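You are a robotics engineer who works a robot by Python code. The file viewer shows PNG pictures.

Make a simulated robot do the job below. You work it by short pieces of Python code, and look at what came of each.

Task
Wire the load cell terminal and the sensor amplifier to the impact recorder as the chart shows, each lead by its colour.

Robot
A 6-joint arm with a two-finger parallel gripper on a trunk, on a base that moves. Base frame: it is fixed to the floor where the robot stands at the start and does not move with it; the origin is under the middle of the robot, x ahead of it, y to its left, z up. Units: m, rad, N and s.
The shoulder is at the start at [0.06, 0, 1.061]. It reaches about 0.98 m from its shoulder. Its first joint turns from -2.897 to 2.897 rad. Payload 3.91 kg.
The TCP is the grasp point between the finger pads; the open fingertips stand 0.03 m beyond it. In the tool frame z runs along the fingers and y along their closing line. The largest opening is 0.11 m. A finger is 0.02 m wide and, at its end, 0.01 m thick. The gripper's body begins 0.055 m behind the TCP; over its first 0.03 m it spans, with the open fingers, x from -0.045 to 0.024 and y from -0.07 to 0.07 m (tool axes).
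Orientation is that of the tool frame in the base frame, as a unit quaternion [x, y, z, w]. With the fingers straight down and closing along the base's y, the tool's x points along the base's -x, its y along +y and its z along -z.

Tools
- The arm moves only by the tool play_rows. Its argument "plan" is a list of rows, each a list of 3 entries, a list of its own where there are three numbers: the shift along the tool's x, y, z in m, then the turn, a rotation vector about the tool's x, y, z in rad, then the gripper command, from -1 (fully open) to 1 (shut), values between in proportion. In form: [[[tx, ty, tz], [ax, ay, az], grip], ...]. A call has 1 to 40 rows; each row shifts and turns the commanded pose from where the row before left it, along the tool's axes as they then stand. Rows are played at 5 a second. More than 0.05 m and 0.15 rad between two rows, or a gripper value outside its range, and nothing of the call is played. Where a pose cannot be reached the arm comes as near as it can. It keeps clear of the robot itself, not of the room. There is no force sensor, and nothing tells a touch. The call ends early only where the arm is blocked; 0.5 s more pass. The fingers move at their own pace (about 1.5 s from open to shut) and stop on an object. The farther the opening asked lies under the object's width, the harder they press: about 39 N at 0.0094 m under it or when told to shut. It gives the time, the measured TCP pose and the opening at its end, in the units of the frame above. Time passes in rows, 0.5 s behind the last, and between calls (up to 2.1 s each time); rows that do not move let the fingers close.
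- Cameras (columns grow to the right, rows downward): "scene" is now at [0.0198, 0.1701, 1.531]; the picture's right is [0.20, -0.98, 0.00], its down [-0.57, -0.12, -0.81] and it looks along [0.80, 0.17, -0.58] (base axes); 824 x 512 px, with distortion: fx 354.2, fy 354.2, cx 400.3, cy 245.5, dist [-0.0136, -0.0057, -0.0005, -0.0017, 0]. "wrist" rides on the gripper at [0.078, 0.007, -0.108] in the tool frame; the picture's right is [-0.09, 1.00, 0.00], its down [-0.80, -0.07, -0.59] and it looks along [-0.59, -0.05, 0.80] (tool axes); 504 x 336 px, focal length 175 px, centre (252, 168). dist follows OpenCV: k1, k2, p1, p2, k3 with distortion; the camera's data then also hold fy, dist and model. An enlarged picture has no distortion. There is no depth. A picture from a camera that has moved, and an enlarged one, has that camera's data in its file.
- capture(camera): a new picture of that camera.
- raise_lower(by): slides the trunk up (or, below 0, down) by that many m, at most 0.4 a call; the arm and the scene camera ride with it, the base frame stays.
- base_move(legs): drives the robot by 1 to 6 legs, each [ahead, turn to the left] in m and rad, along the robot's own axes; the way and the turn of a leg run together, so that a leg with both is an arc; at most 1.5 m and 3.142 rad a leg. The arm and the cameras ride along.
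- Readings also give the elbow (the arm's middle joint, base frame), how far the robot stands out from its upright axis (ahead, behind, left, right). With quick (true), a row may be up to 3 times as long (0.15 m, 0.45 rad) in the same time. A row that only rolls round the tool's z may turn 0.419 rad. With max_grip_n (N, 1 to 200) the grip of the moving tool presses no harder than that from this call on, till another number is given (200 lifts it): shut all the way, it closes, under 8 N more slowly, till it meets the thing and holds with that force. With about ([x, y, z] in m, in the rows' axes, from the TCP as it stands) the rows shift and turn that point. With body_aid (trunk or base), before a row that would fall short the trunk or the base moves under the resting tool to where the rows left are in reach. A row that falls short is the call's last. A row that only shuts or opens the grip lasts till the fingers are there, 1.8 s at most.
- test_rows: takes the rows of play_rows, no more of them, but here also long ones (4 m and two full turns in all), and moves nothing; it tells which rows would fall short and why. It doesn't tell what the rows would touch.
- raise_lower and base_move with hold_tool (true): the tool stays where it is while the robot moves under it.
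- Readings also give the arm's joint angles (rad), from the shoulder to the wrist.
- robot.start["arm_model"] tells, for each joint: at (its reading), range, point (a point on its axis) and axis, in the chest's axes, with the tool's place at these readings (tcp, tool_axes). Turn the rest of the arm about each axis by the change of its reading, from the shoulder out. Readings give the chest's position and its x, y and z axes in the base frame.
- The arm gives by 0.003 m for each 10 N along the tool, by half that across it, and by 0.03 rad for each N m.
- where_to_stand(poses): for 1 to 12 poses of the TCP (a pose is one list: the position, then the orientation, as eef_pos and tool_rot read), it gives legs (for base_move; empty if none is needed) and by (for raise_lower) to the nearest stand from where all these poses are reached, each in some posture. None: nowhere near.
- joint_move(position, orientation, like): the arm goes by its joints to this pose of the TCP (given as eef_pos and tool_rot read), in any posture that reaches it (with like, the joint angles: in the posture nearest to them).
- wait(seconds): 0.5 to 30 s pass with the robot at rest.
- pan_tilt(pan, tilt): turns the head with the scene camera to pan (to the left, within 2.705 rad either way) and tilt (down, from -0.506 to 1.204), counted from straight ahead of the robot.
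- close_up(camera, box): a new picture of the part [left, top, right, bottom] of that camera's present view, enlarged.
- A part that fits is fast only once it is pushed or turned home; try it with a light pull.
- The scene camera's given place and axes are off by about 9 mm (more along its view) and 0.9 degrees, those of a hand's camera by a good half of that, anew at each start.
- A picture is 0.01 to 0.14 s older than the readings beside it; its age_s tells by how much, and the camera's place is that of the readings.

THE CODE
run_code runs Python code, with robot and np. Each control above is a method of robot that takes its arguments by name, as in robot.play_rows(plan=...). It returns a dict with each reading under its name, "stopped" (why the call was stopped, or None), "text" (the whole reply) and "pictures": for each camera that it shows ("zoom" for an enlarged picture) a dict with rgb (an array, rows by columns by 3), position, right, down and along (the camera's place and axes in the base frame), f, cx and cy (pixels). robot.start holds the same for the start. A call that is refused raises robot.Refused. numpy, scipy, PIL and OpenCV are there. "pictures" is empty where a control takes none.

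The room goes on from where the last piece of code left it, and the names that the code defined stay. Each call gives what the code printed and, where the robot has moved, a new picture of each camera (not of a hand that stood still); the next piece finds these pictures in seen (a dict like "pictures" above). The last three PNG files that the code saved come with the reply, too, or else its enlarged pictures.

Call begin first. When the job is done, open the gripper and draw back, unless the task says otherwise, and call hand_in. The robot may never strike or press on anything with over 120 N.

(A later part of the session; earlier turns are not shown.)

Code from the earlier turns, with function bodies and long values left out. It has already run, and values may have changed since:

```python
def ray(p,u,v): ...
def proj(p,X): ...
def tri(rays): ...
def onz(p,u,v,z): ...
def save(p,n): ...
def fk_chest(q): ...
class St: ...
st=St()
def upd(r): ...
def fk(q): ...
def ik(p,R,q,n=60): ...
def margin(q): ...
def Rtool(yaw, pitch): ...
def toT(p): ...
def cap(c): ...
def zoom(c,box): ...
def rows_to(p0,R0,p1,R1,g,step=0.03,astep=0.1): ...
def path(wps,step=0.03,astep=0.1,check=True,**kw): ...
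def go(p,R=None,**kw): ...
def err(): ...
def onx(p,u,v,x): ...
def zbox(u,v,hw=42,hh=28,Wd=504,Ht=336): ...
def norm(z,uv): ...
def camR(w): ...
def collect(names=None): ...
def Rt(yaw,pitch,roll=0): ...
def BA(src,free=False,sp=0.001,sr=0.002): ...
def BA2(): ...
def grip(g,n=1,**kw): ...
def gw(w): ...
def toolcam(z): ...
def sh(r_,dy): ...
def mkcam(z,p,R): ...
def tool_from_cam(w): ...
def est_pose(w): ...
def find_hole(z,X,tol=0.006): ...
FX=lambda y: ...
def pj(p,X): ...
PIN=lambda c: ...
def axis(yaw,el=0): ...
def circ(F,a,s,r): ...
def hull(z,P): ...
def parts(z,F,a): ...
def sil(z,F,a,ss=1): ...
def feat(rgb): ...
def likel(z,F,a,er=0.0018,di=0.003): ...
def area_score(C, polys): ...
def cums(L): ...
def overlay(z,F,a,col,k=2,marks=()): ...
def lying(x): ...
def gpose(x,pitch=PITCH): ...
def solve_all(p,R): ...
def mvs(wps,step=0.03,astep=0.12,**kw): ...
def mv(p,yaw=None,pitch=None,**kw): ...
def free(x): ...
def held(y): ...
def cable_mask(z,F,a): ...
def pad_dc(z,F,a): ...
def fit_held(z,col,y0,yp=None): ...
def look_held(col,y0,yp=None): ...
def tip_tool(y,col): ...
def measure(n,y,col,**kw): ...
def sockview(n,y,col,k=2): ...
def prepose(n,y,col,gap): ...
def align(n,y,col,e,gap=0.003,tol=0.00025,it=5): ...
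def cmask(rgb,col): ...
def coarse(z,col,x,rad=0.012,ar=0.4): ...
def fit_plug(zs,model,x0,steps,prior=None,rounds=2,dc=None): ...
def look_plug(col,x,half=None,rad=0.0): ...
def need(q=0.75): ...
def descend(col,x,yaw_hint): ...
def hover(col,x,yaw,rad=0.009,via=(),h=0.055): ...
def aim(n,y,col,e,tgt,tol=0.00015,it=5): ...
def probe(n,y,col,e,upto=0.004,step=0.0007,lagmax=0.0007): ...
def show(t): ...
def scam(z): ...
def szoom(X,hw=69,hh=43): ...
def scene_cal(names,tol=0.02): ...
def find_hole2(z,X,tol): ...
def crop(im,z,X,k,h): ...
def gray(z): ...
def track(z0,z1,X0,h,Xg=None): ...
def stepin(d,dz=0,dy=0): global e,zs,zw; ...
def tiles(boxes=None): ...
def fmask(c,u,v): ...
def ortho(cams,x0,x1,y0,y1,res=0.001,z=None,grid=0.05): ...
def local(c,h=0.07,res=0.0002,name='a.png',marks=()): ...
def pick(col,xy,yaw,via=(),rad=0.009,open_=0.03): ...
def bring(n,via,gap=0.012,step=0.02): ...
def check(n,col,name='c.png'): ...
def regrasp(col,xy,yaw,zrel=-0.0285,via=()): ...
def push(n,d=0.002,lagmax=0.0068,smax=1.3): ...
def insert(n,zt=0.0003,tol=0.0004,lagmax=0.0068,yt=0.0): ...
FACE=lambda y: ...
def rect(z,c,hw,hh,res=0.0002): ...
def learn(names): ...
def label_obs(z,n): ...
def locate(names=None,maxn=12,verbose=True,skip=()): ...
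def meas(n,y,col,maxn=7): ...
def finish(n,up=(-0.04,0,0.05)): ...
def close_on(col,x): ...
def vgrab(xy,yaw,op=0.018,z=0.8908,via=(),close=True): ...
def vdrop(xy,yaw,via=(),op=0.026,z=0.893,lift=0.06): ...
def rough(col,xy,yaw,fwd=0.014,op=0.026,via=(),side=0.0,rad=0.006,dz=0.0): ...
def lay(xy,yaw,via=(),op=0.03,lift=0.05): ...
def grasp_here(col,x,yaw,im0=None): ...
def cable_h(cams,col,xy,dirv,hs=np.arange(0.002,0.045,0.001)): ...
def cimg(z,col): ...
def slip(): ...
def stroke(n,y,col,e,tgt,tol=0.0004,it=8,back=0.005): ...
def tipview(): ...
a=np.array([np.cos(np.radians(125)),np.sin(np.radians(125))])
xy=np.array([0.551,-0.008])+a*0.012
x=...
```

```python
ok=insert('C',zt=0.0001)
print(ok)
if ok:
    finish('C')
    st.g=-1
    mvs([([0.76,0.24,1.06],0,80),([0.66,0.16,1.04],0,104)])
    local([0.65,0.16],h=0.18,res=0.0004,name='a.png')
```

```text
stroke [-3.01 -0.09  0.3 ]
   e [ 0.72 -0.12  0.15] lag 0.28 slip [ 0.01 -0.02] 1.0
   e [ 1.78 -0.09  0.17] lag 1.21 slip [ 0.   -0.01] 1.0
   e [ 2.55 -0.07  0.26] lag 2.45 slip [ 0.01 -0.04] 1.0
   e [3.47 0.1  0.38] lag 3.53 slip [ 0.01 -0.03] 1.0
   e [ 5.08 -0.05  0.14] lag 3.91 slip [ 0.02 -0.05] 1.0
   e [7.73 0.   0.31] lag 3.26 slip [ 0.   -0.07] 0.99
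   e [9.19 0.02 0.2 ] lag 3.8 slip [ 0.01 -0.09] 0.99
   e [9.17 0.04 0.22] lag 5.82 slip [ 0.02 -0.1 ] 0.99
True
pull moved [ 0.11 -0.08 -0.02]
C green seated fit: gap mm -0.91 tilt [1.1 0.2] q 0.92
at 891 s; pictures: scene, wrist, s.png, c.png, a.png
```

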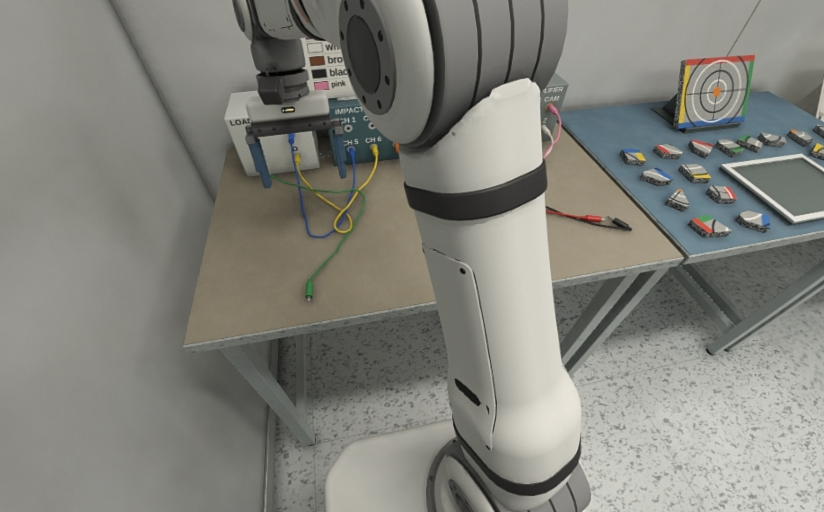

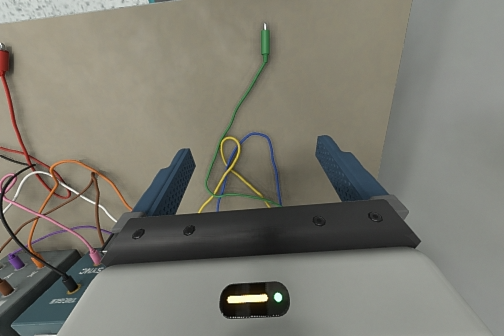

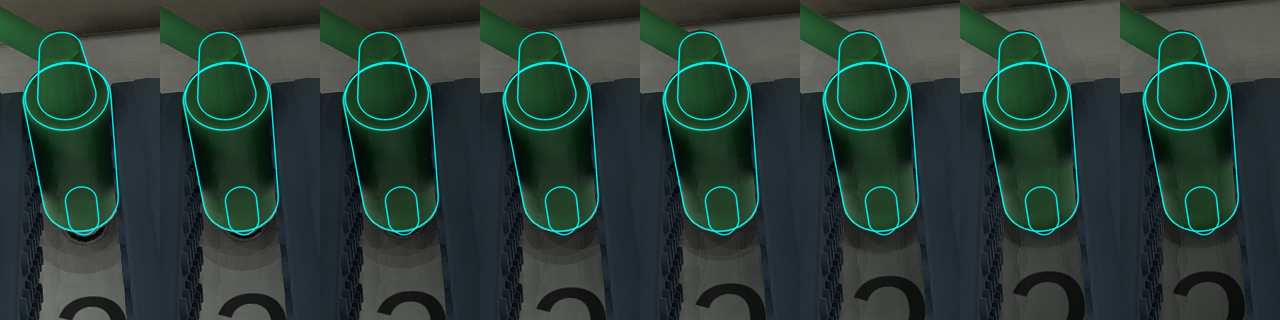

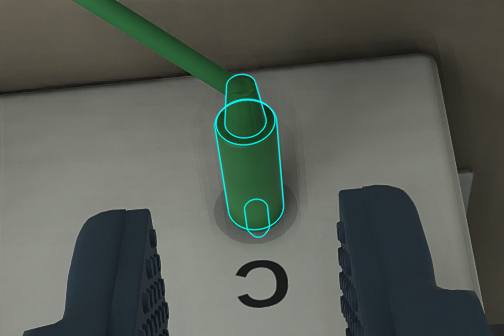

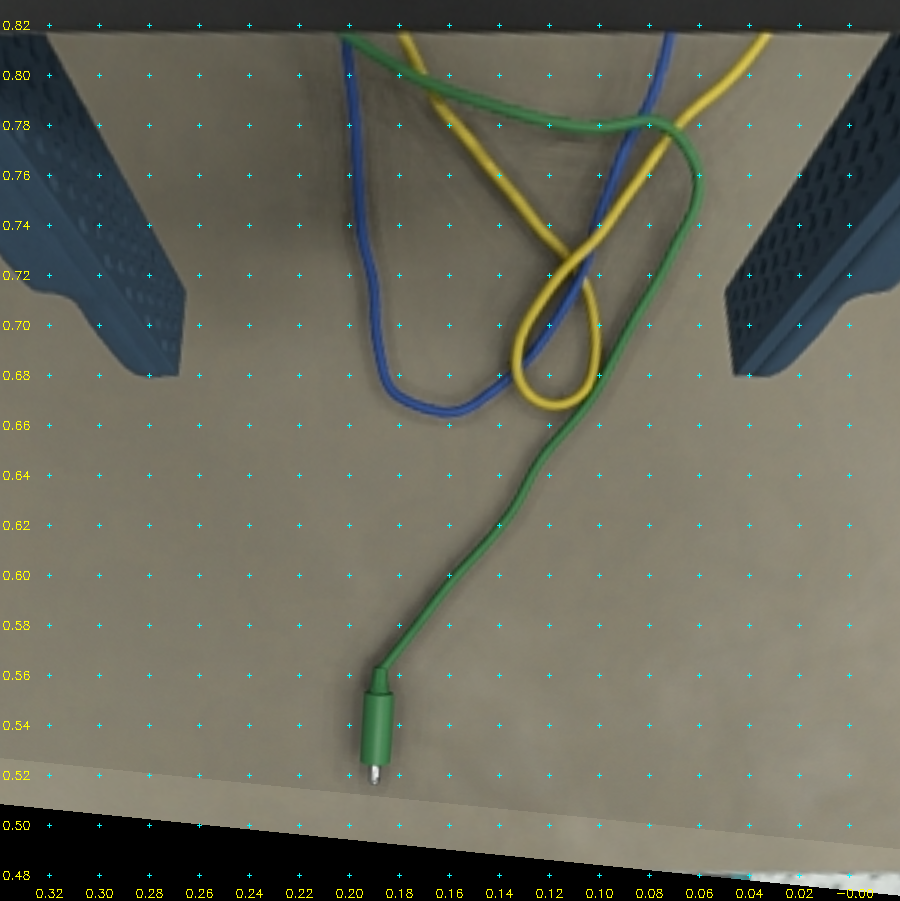

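```python
p,R=gpose(np.array([0.539,0.189,np.radians(178)]))
print(solve_all(p,Rtool(178,65)))
pick('green',(0.539,0.189),178,via=[([0.6,0.19,1.02],90,80)],rad=0.006)
print(*err())
```

```text
[array([-0.4532,  0.3789,  0.    ,  1.937 ,  0.2133,  1.2232, -2.7647]), array([-0.4532,  0.3789,  0.    ,  1.937 ,  0.2132,  1.2232,  3.5185])]
green fit [0.5391 0.1867] 176.7 q 0.94 tool z 0.9467 bias [-0.3  0.2  0. ]
green fit [0.5387 0.1877] 176.7 q 0.92 tool z 0.9091 bias [0.1 1.  1.4]
green fit [0.5401 0.1866] 176.7 q 0.91 tool z 0.8912 bias [0.2 0.5 0.8]
before closing [ 25.1    0.84 -27.65] dyaw -0.1
w 0.0109
held fit [ 24.74   0.76 -27.06] [1.4 0.1] 0.93
p [0.5498 0.1871 0.8911] dp(mm) [0.2 0.6 0.6] dR(mrad) [-0.9 -3.  -0.7] w 0.0109 q [-0.447  0.375  0.     1.941  0.218  1.218 -2.752] cz 0.9429
at 900 s; pictures: scene, wrist, d.png
```

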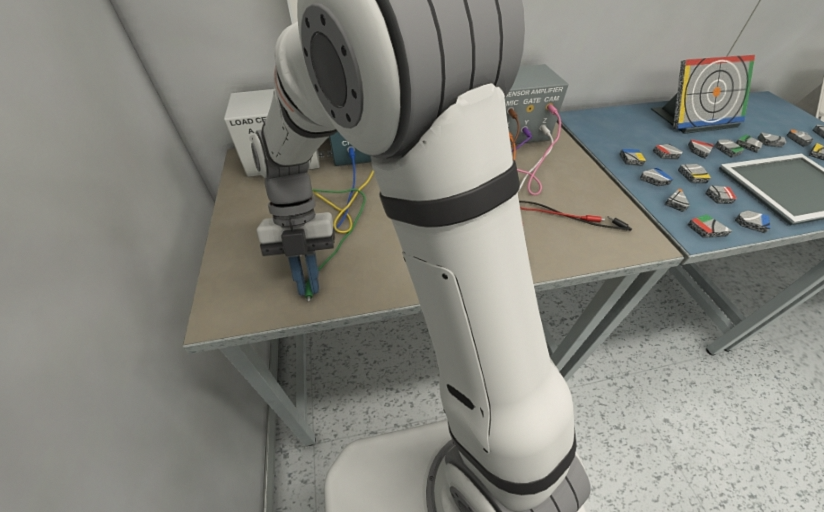

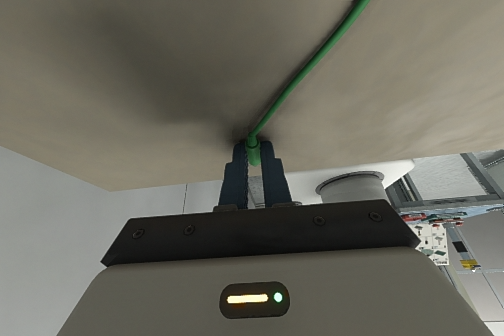

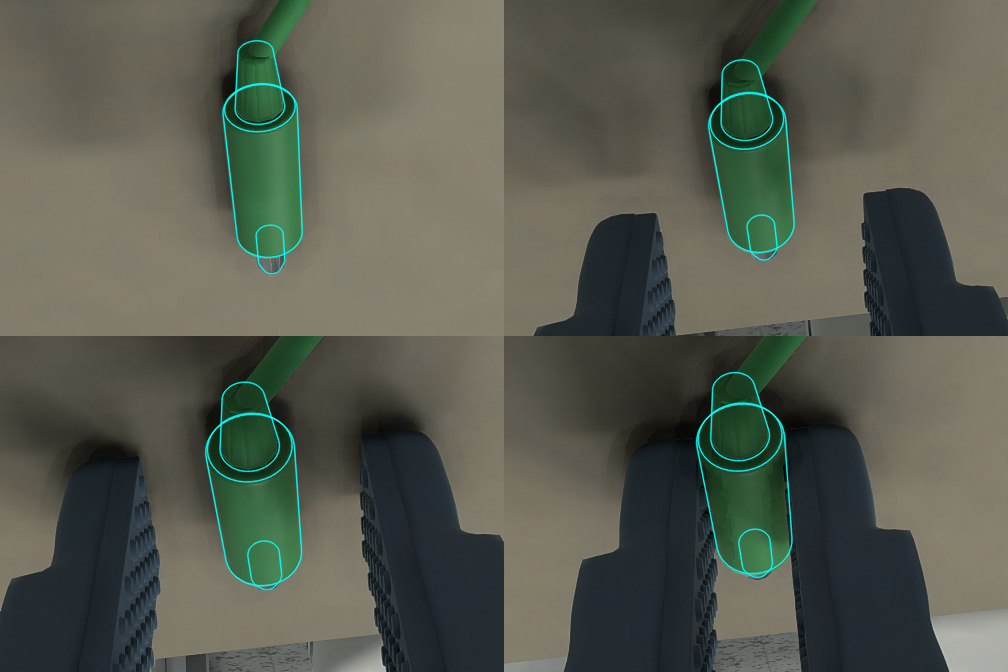

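```python
mvs([(st.pc+[0.003,0,0.05],),([0.59,0.12,1.02],120),([0.66,0.05,1.05],55),([0.76,0.06,1.03],0)],step=0.025)
bring('CH1',[])
```

```text
at CH1 e [-11.59   1.05   1.13] held fit [ 24.89   0.68 -27.46] [0.3 0.3] 0.92 w 0.0109
at 909 s; pictures: scene, wrist, s.png
```

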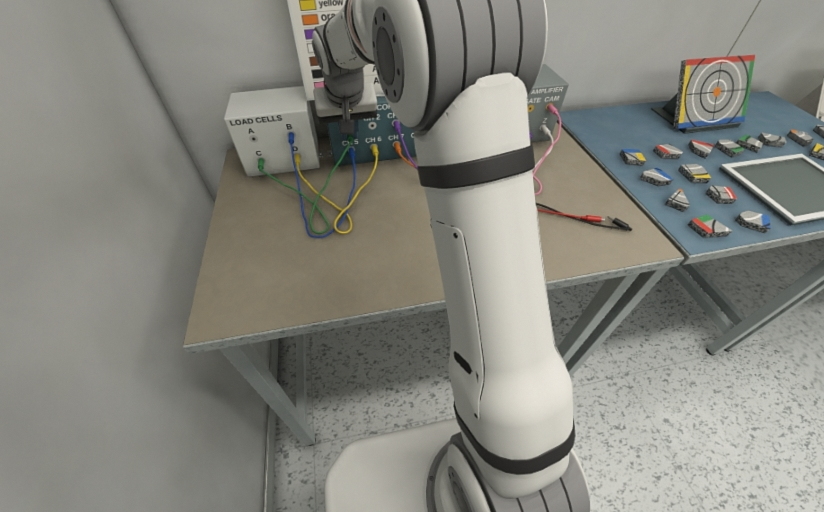

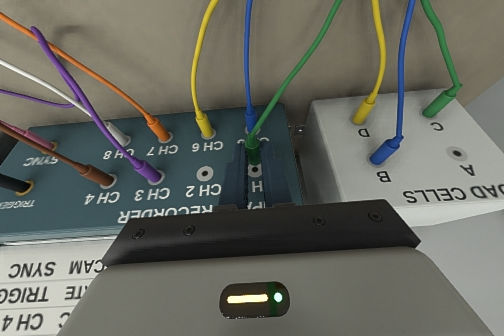

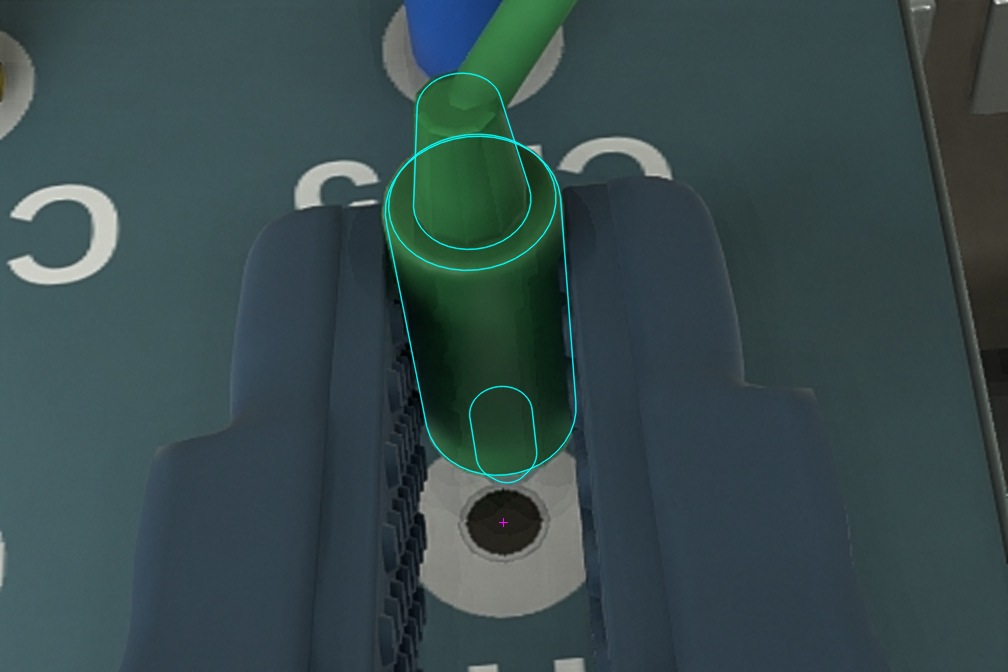

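```python
ok=insert('CH1',zt=0.0001)
print(ok)
if ok:
    finish('CH1')
    st.g=-1
    mvs([([0.76,0.03,1.06],0,80),([0.66,-0.30,1.05],0,104)])
    local([0.63,-0.30],h=0.19,res=0.0004,name='a.png')
```

```text
stroke [-2.5  -0.1  -0.14]
   e [ 0.58 -0.15  0.23] lag 0.92 slip [ 0.   -0.02] 1.0
   e [ 1.81 -0.13  0.26] lag 1.69 slip [ 0.   -0.05] 1.0
   e [ 2.31 -0.12  0.25] lag 3.19 slip [ 0.01 -0.05] 1.0
   e [ 3.45 -0.09  0.31] lag 4.05 slip [ 0.   -0.09] 1.0
   e [ 4.92 -0.07  0.28] lag 4.58 slip [ 0.01 -0.1 ] 1.0
   e [ 4.98 -0.1   0.28] lag 6.52 slip [ 0.01 -0.09] 1.0
   e [ 9.11 -0.08  0.22] lag 4.39 slip [ 0.02 -0.12] 1.0
   e [ 9.13 -0.09  0.22] lag 6.37 slip [ 0.01 -0.12] 1.0
True
pull moved [-0.17  0.04  0.14]
CH1 green seated fit: gap mm -0.72 tilt [1.1 0.3] q 0.94
at 923 s; pictures: scene, wrist, s.png, c.png, a.png
```

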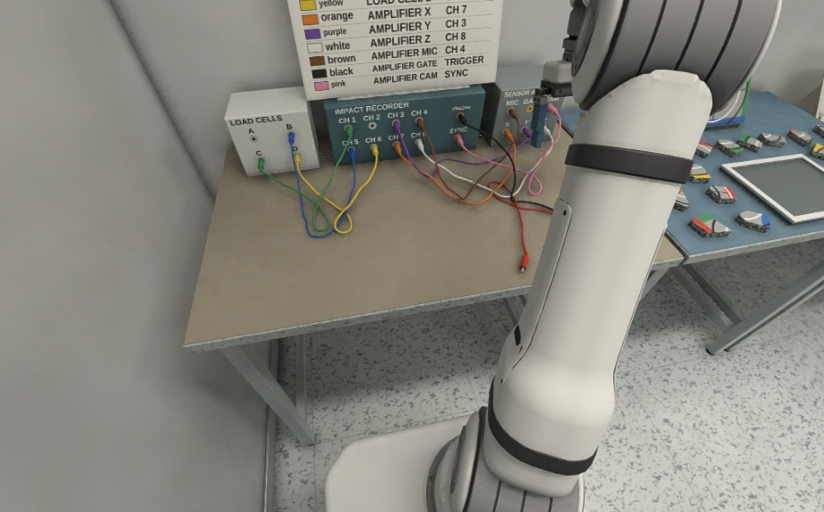

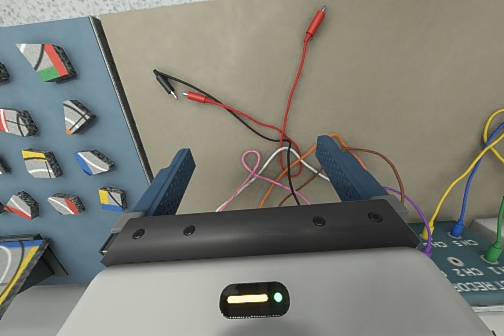

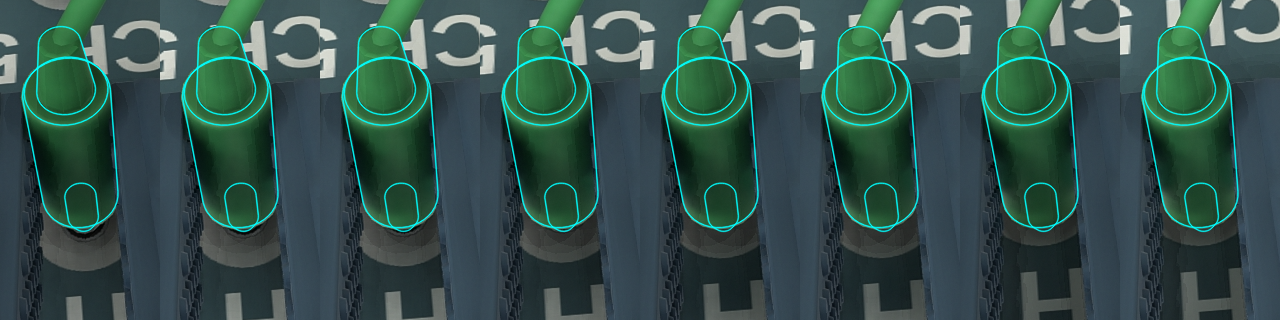

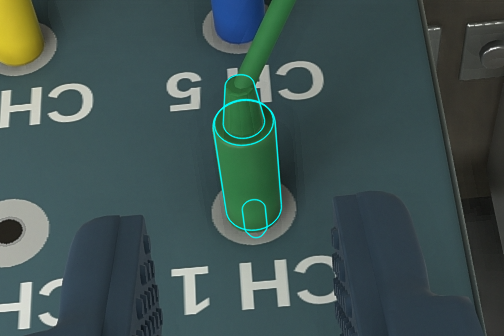

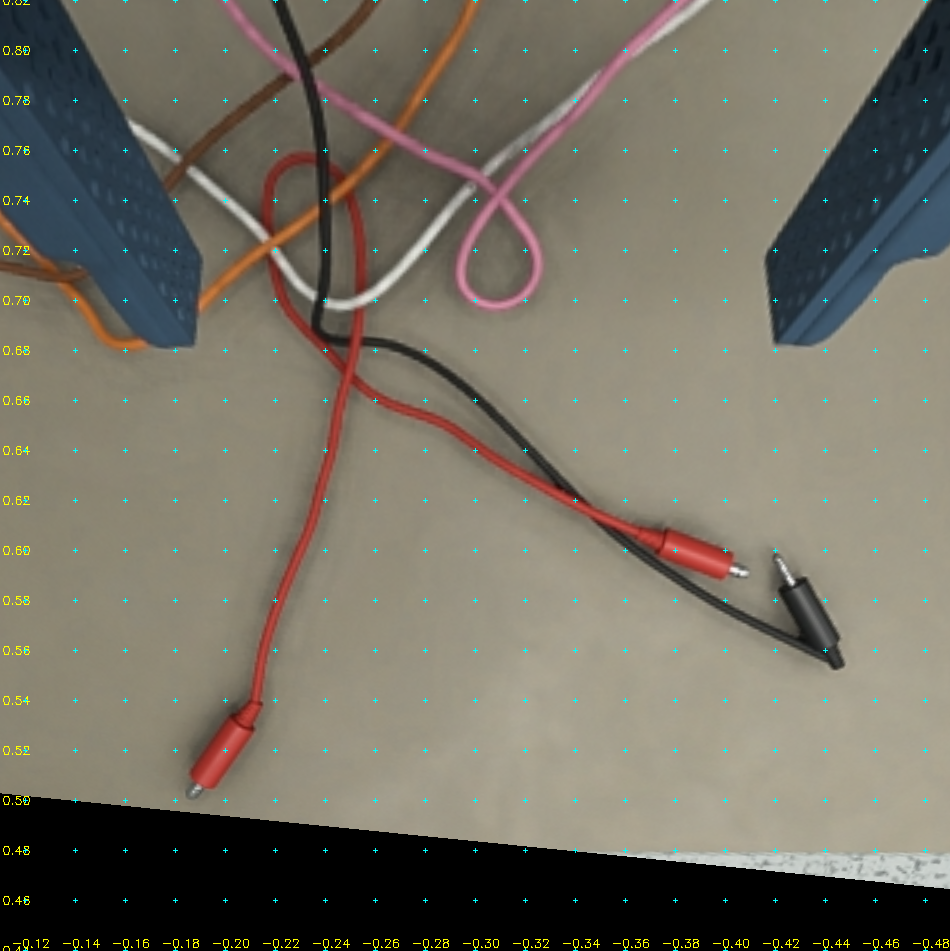

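```python
vgrab([0.5995,-0.387],-105,op=0.02,z=0.8952,via=[([0.62,-0.35,1.0],-60,90)],close=False)
print(*err())
```

```text
down at [ 0.5985 -0.388   0.8955]
p [ 0.5985 -0.388   0.8955] dp(mm) [-0.5 -0.3  0.9] dR(mrad) [ 0. -0. -1.] w 0.0205 q [0.745 0.461 0.    1.728 0.002 0.955 1.091] cz 0.943
at 928 s; pictures: scene, wrist, d.png
```

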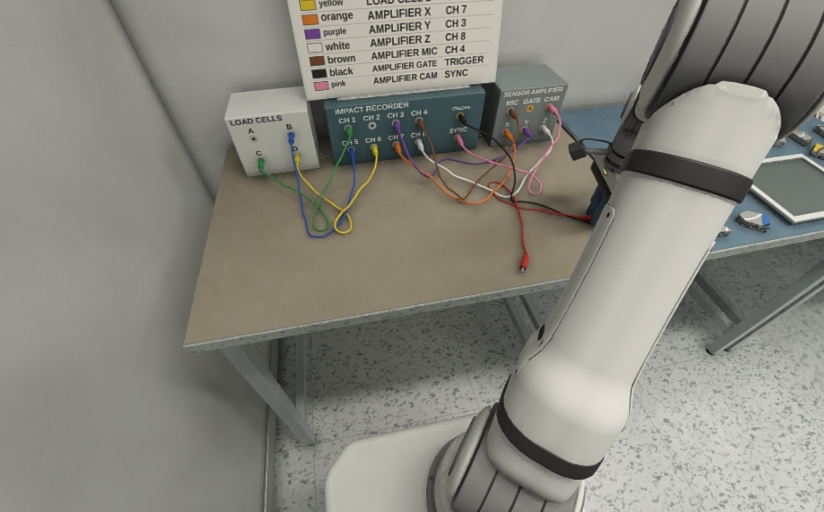

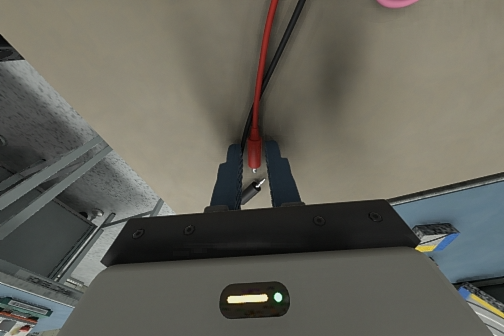

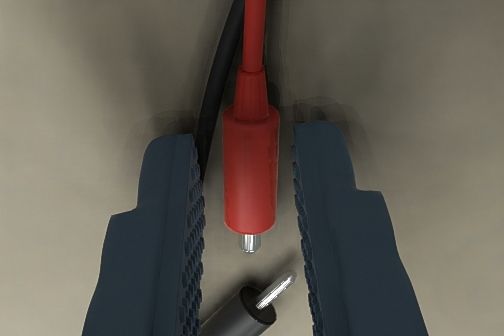

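```python
grip(1); print('w',st.w)
mv(st.pc+[0,0,0.025],step=0.01)
save(zoom('wrist',[192,110,318,194]),'d.png')
print(st.w)
if st.w>0.009:
    vdrop((0.532,-0.315),-152,via=[([0.56,-0.358,0.92],-128)],op=0.026,z=0.8956,lift=0.05)
```

```text
w 0.0112
0.0112
at 934 s; pictures: scene, wrist, d.png
```

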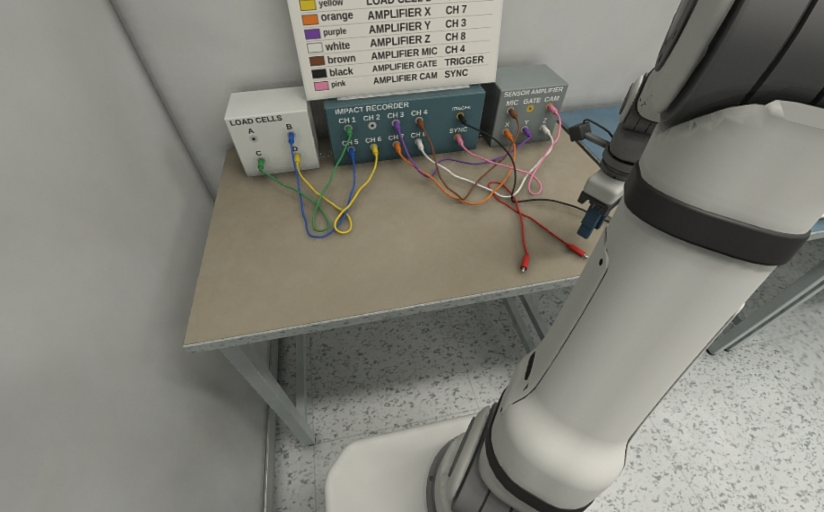

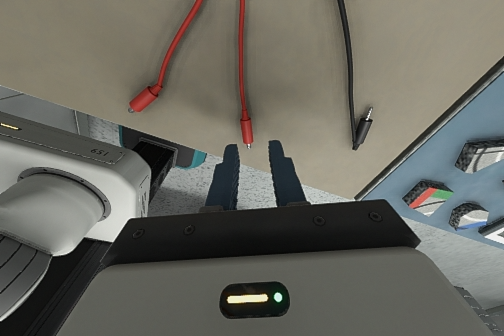

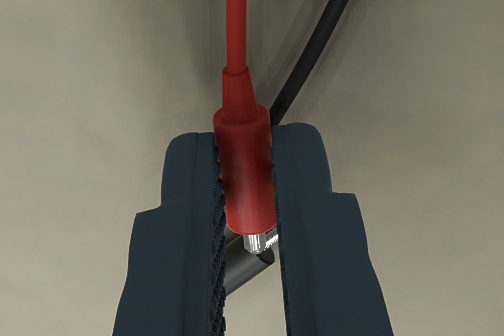

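```python
vgrab([0.518,-0.198],-37,op=0.03,z=0.8914,via=[([0.54,-0.25,0.97],-90,90)],close=False)
print(*err())
```

```text
down at [ 0.5177 -0.1987  0.8911]
p [ 0.5177 -0.1987  0.8911] dp(mm) [-0.6 -0.4 -0.1] dR(mrad) [-1.9 -3.5 -0.6] w 0.0299 q [0.506 0.091 0.    2.288 0.    0.761 0.143] cz 0.943
at 939 s; pictures: scene, wrist, d.png
```

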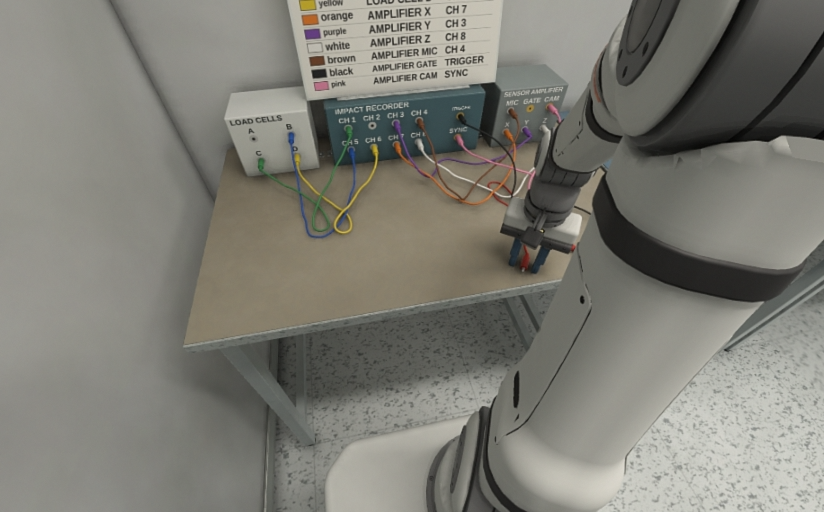

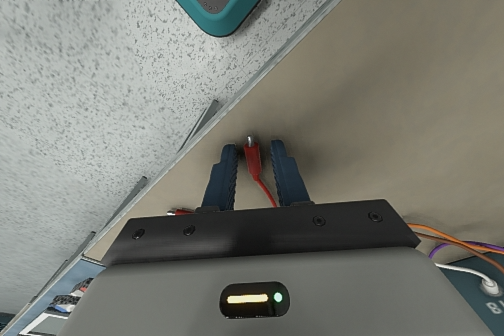

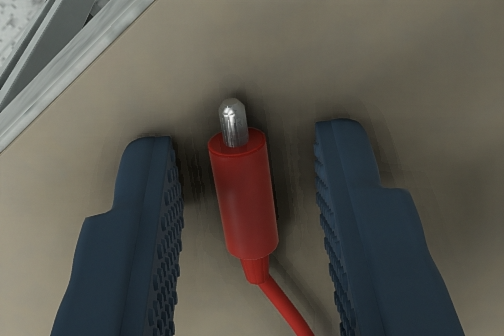

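```python
grip(1); print('w',st.w)
if st.w>0.009:
    vdrop((0.70,-0.437),95,via=[(st.pc+[0.003,0,0.03],),([0.535,-0.29,0.965],10),([0.58,-0.37,0.965],45),([0.66,-0.42,0.95],80)],op=0.026,z=0.8918,lift=0.06)
    st.g=-1
    mvs([([0.66,-0.38,1.02],45,90),([0.66,-0.35,1.04],0,104)])
    local([0.63,-0.33],h=0.17,res=0.0004,name='a.png')
```

```text
w 0.011
at 952 s; pictures: scene, wrist, a.png
```

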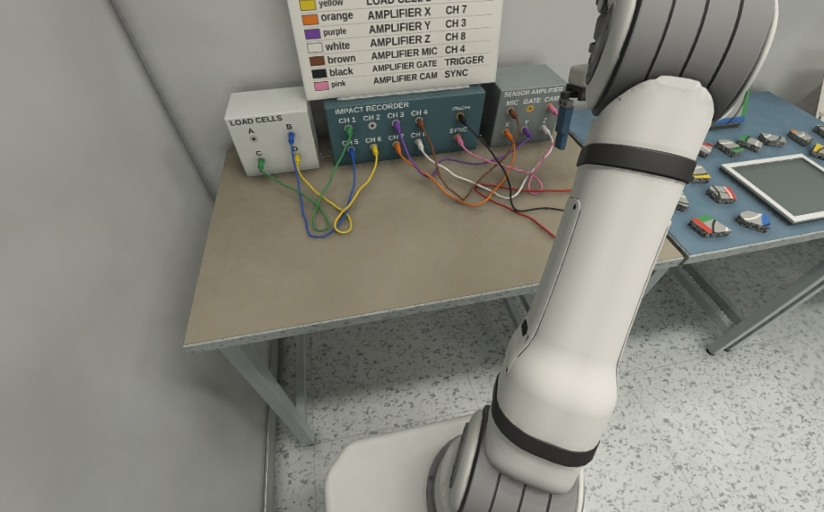

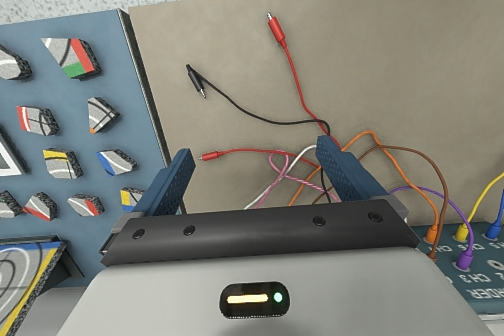

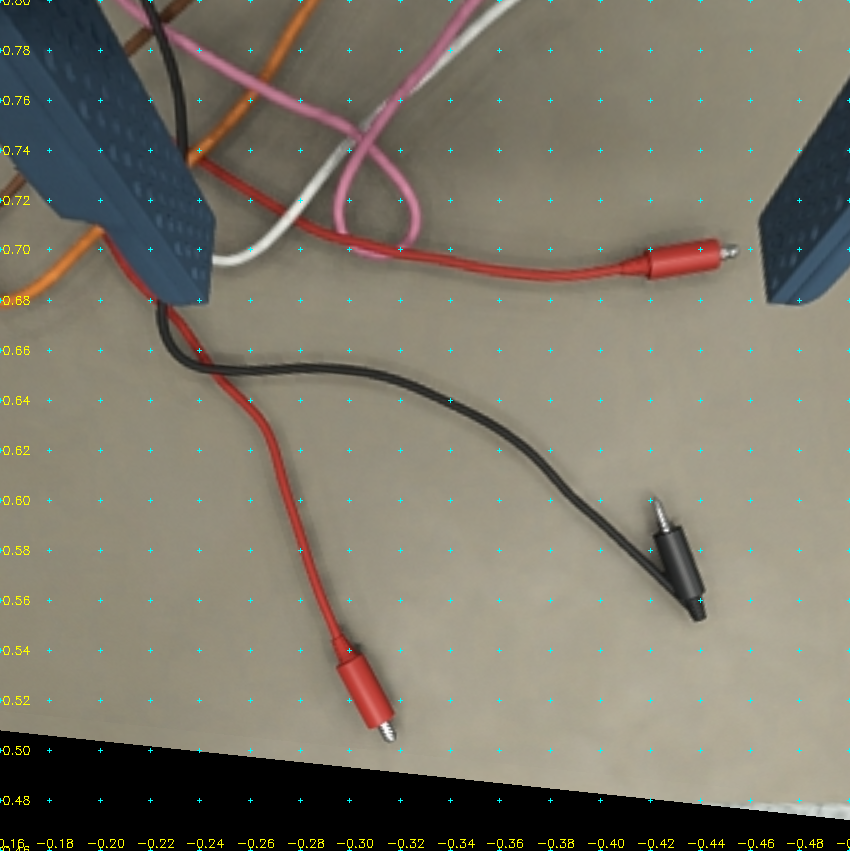

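```python
vgrab([0.581,-0.4293],16,op=0.02,z=0.8952,via=[([0.6,-0.42,0.98],16,90)],close=False)
print(*err())
```

```text
down at [ 0.5813 -0.4285  0.8943]
p [ 0.5813 -0.4285  0.8943] dp(mm) [ 0.2 -0.3  0.6] dR(mrad) [-2.  0. -5.] w 0.0195 q [ 0.822  0.496  0.     1.67   0.     0.972 -1.094] cz 0.943
at 955 s; pictures: scene, wrist, d.png
```

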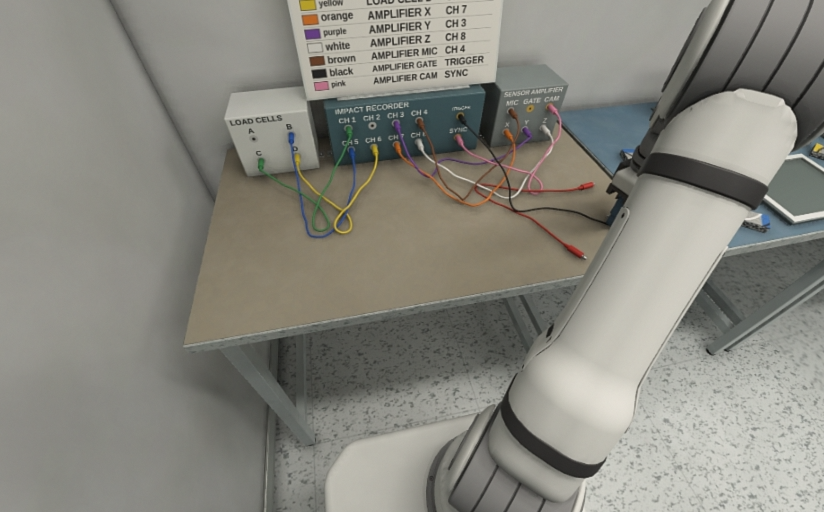

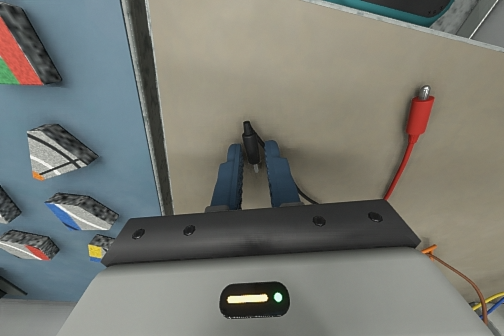

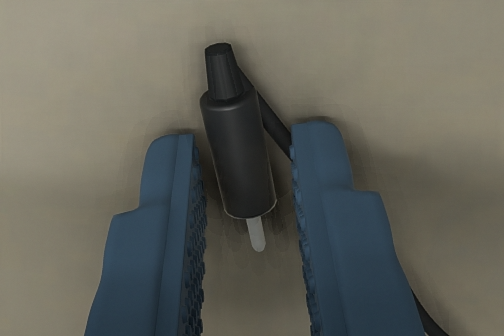

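```python
mv(st.pc+[0,0,0.001]); grip(1); print('w',st.w)
mv(st.pc+[0,0,0.02],step=0.01); print(st.w)
save(zoom('wrist',[192,110,318,194]),'a.png')
if st.w>0.009:
    vdrop((0.548,-0.452),-120,via=[([0.575,-0.45,0.915],-50)],op=0.026,z=0.8958,lift=0.05)
    upd(robot.wait(seconds=0.7))
    st.g=gw(0.03)
    x,im=hover('black',(0.551,-0.447),-120,rad=0.012)
```

```text
w 0.0111
0.0111
black fit [ 0.5578 -0.453 ] -125.6 q 0.92 tool z 0.9477 bias [ 0.1 -0.9  1. ]
at 966 s; pictures: scene, wrist, a.png, d.png
```

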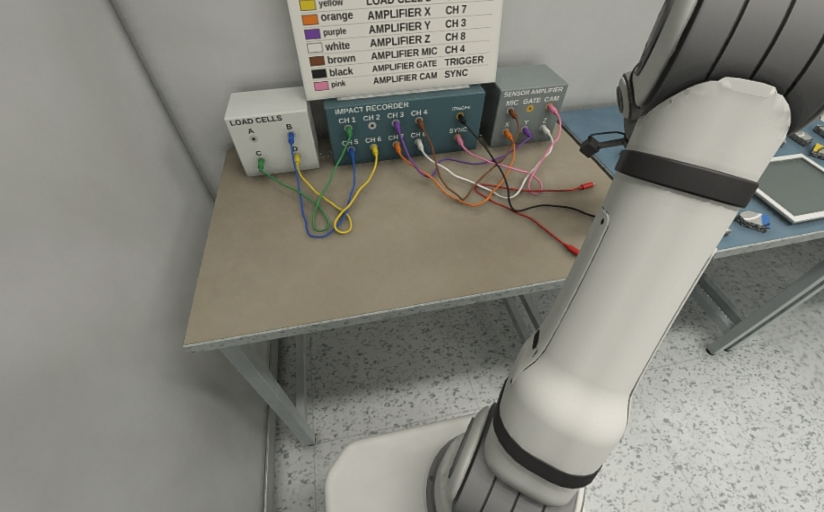

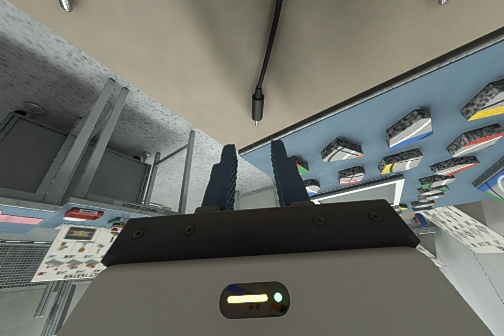

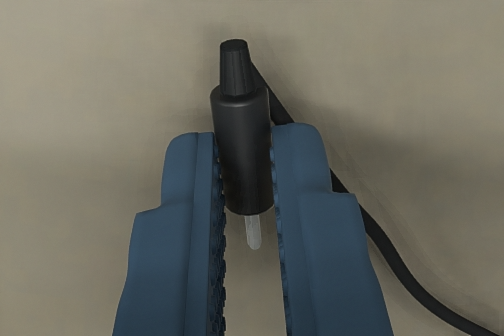

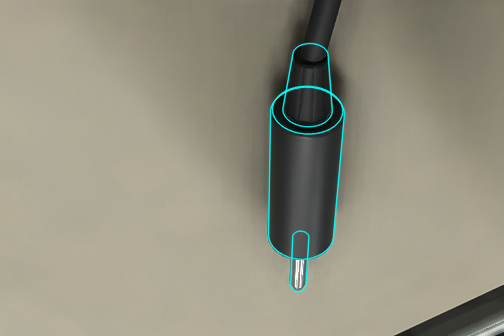

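```python
grasp_here('black',x,-125)
mvs([(st.pc+[0.004,0.005,0.05],),([0.62,-0.41,1.02],-80),([0.70,-0.37,1.05],-25),([0.77,-0.361,1.03],0)],step=0.025)
bring('GATE',[],gap=0.016)
```

```text
black fit [ 0.5569 -0.4526] -125.7 q 0.9 tool z 0.9076 bias [-0.8 -0.7  0.9]
black fit [ 0.5582 -0.453 ] -125.7 q 0.86 tool z 0.8913 bias [-0.1 -0.5  0.9]
before closing [ 26.34   1.13 -27.71] dyaw -0.1
w 0.0111
held fit [ 26.14   0.66 -27.27] [ 1. -0.] 0.87
at GATE e [-15.94  -0.71   2.88] held fit [ 26.02   0.56 -27.73] [-0.6 -0.3] 0.92 w 0.0111
at 976 s; pictures: scene, wrist, d.png, s.png
```

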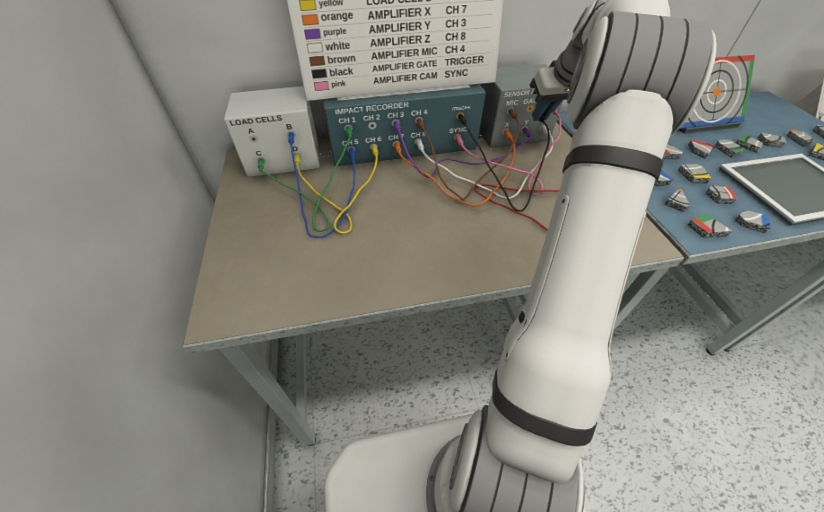

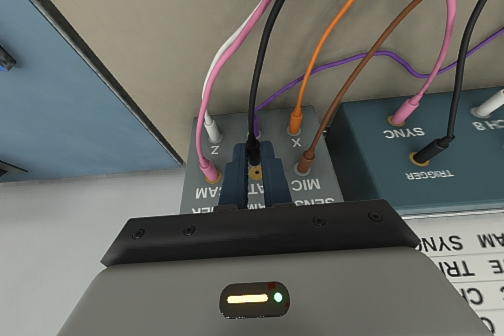

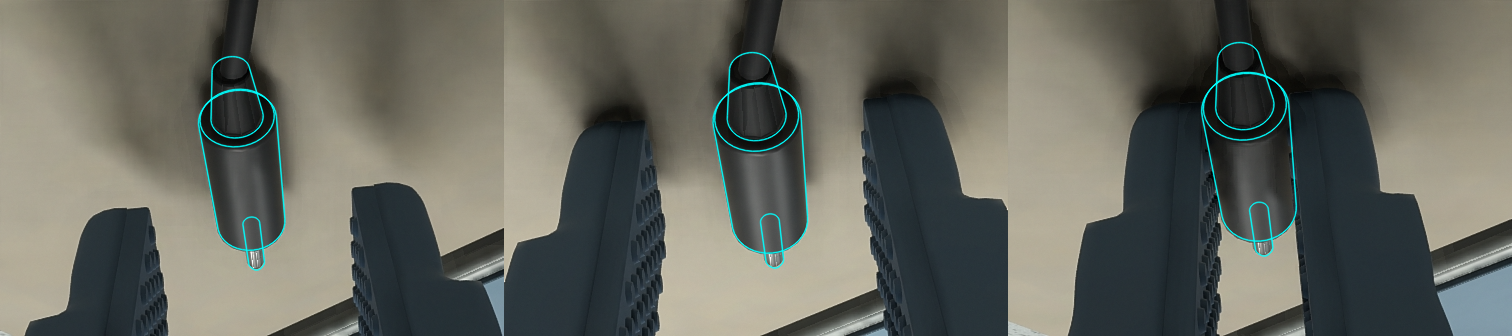

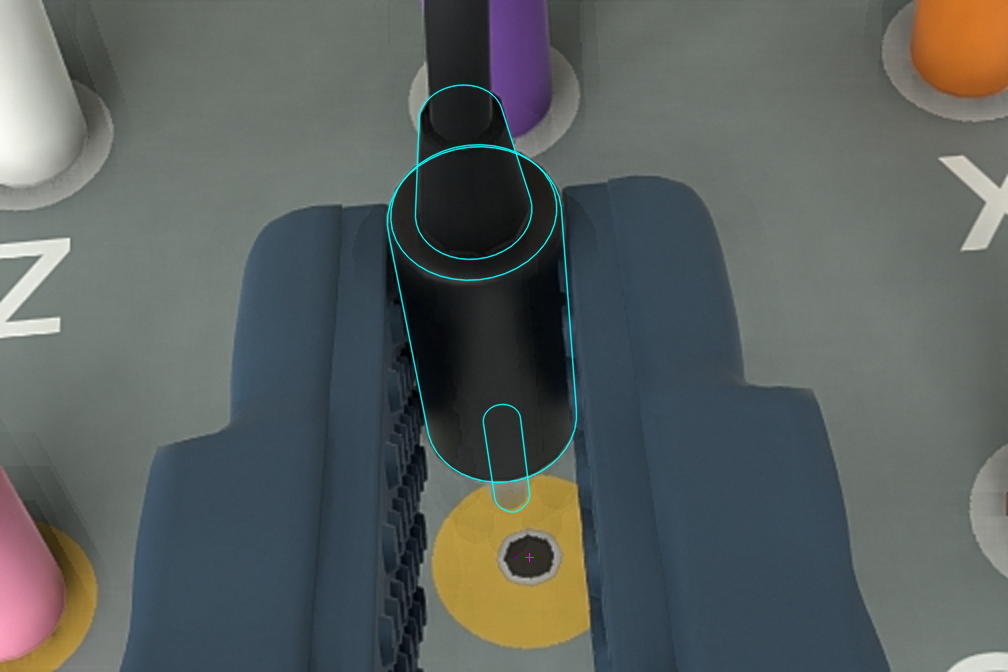

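```python
ok=insert('GATE',zt=0.0001,tol=0.0003)
print(ok)
if ok:
    finish('GATE')
    st.g=-1
    mvs([([0.76,-0.35,1.07],0,80),([0.70,-0.30,1.06],0,104)])
    local([0.65,-0.30],h=0.19,res=0.0004,name='a.png')
```

```text
stroke [-2.78  0.06  0.36]
   e [ 0.89  0.09 -0.79] lag 0.32 slip [-0.03 -0.04] 0.89
   e [2.76 0.14 0.3 ] lag 0.46 slip [-0.03 -0.06] 0.89
   e [3.97 0.15 0.29] lag 1.25 slip [-0.06 -0.09] 0.88
   e [6.42 0.17 0.31] lag 0.8 slip [-0.05  0.  ] 0.89
   e [7.27 0.14 0.38] lag 1.95 slip [-0.03 -0.  ] 0.87
   e [8.36 0.12 0.35] lag 2.86 slip [-0.06  0.  ] 0.88
   e [9.09 0.15 0.34] lag 4.13 slip [-0.06 -0.07] 0.89
   e [9.86 0.13 0.35] lag 5.35 slip [-0.08 -0.13] 0.87
   e [12.85  0.11  0.3 ] lag 4.36 slip [-0.08  0.  ] 0.88
   e [14.07  0.1   0.31] lag 5.15 slip [-0.08 -0.  ] 0.87
   e [14.05  0.09  0.31] lag 7.16 slip [-0.1  -0.14] 0.88
True
pull moved [-0.02  0.01  0.07]
GATE black seated fit: gap mm -0.21 tilt [-0.  -0.2] q 0.93
at 993 s; pictures: scene, wrist, s.png, c.png, a.png
```

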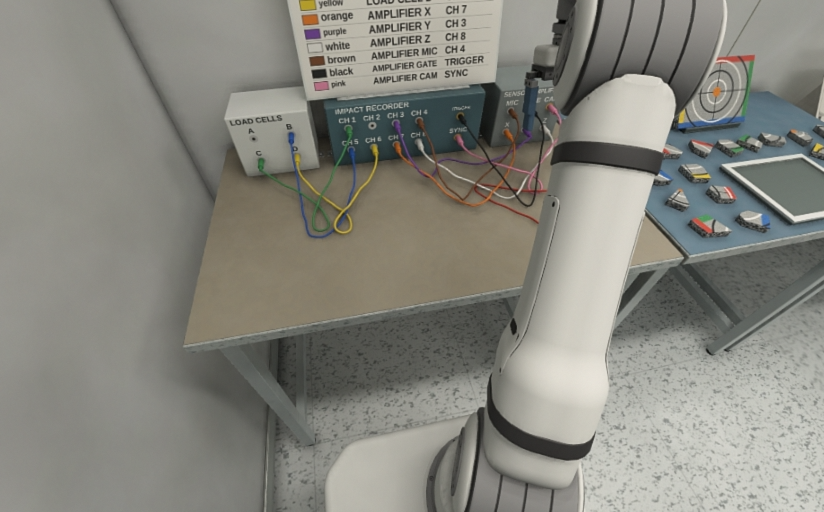

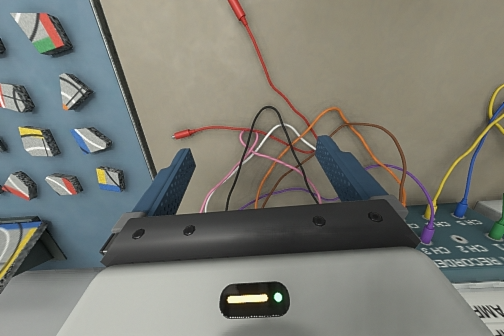

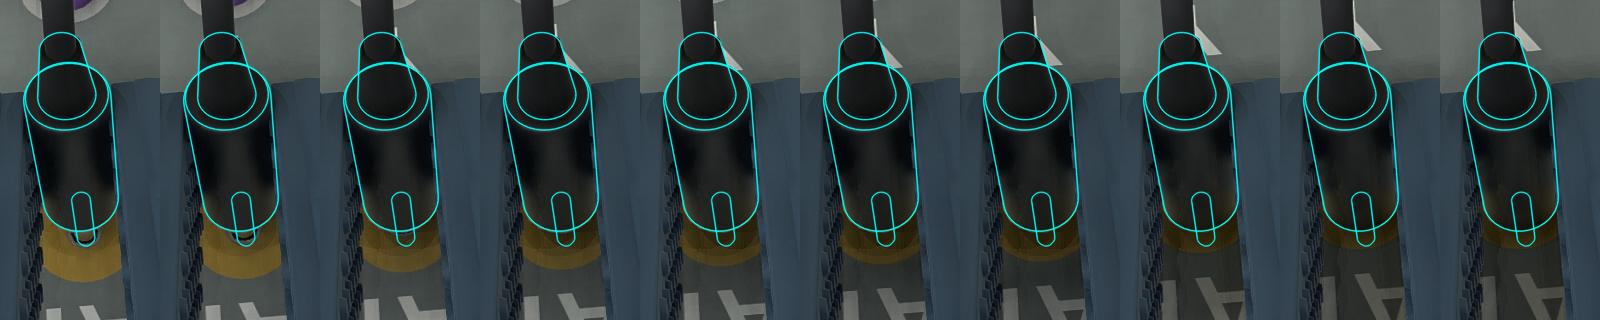

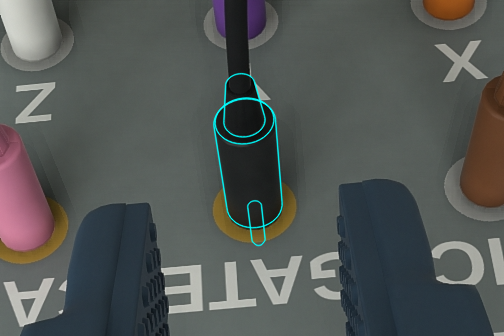

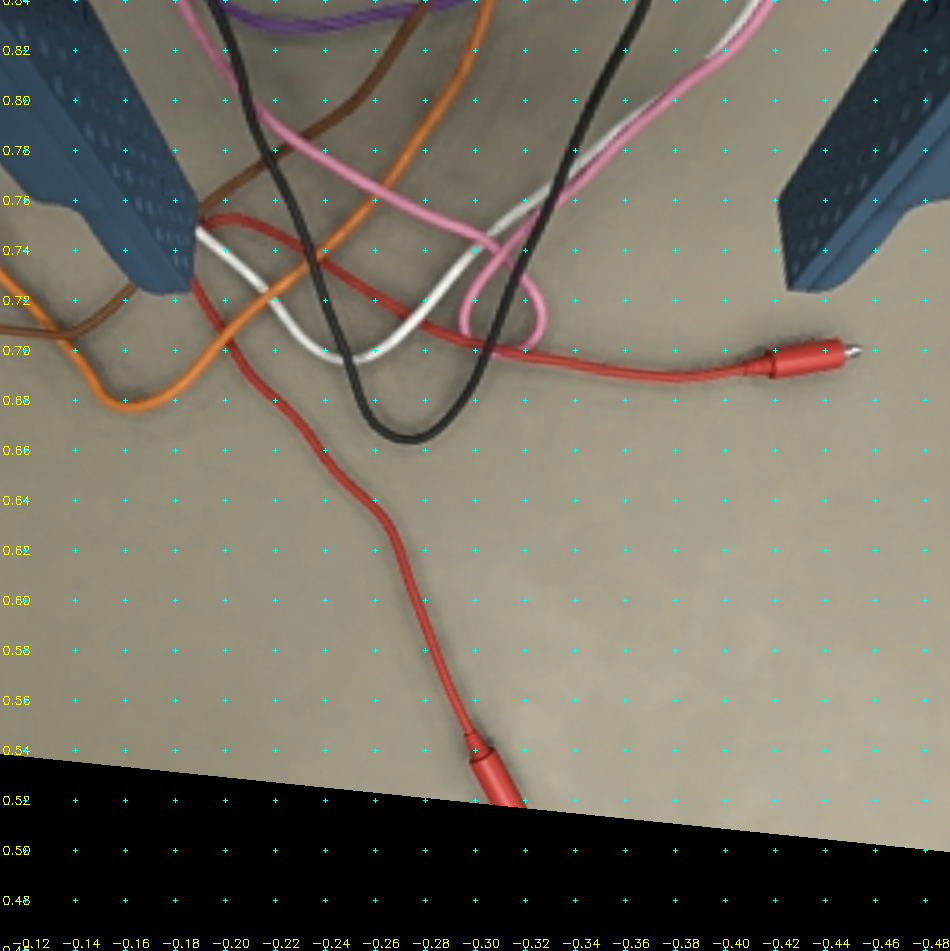

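```python
vgrab([0.6565,-0.2405],-132,op=0.02,z=0.8908,via=[([0.64,-0.26,1.0],-80,90)],close=False)
print(*err())
```

```text
down at [ 0.6583 -0.2407  0.891 ]
p [ 0.6583 -0.2407  0.891 ] dp(mm) [ 0.2 -0.8  1.3] dR(mrad) [-1.9 -0.5 -3.4] w 0.0203 q [0.445 0.396 0.    1.848 0.    0.897 1.862] cz 0.9428
at 999 s; pictures: scene, wrist, d.png
```

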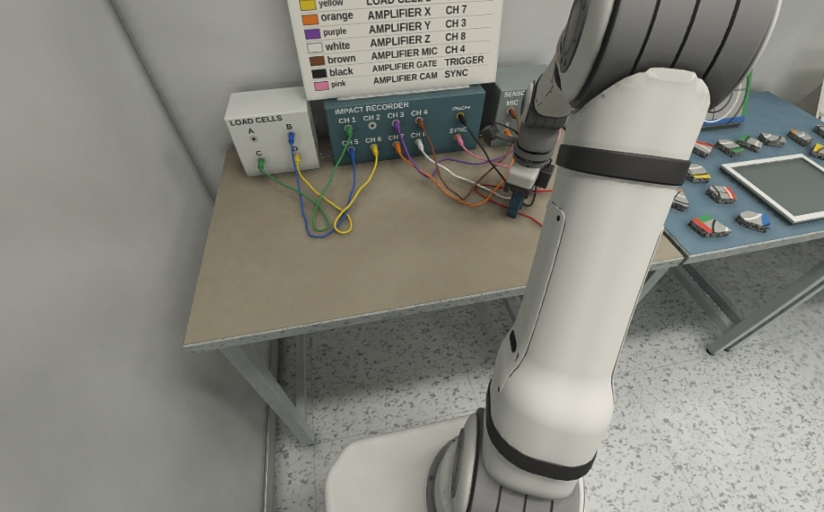

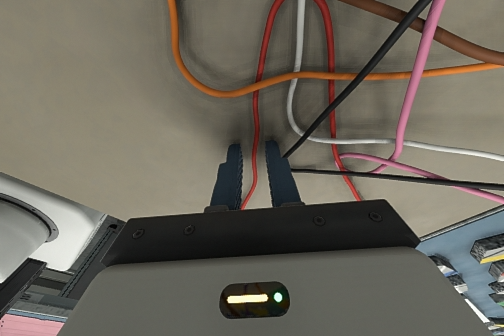

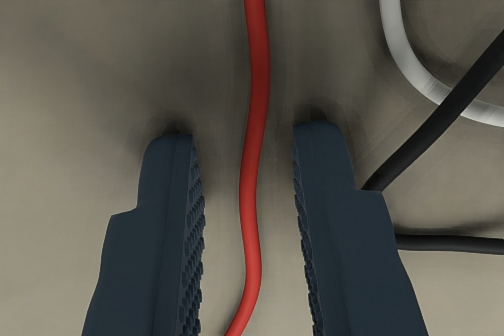

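```python
grip(1); print('w',st.w)
z=st.pc[2]+0.006
mvs([([st.pc[0],st.pc[1],z],),([0.625,-0.19,z],-140),([0.595,-0.12,z],-148),([0.58,-0.04,z],-150)],step=0.012)
print(*err())
```

```text
w 0.0023
p [ 0.5791 -0.0412  0.8963] dp(mm) [-0.9 -1.2  0.6] dR(mrad) [ 0.8 -8.   0.8] w 0.0023 q [ 0.044  0.115  0.     2.238 -0.002  0.78   2.58 ] cz 0.9428
at 1004 s; pictures: scene, wrist
```

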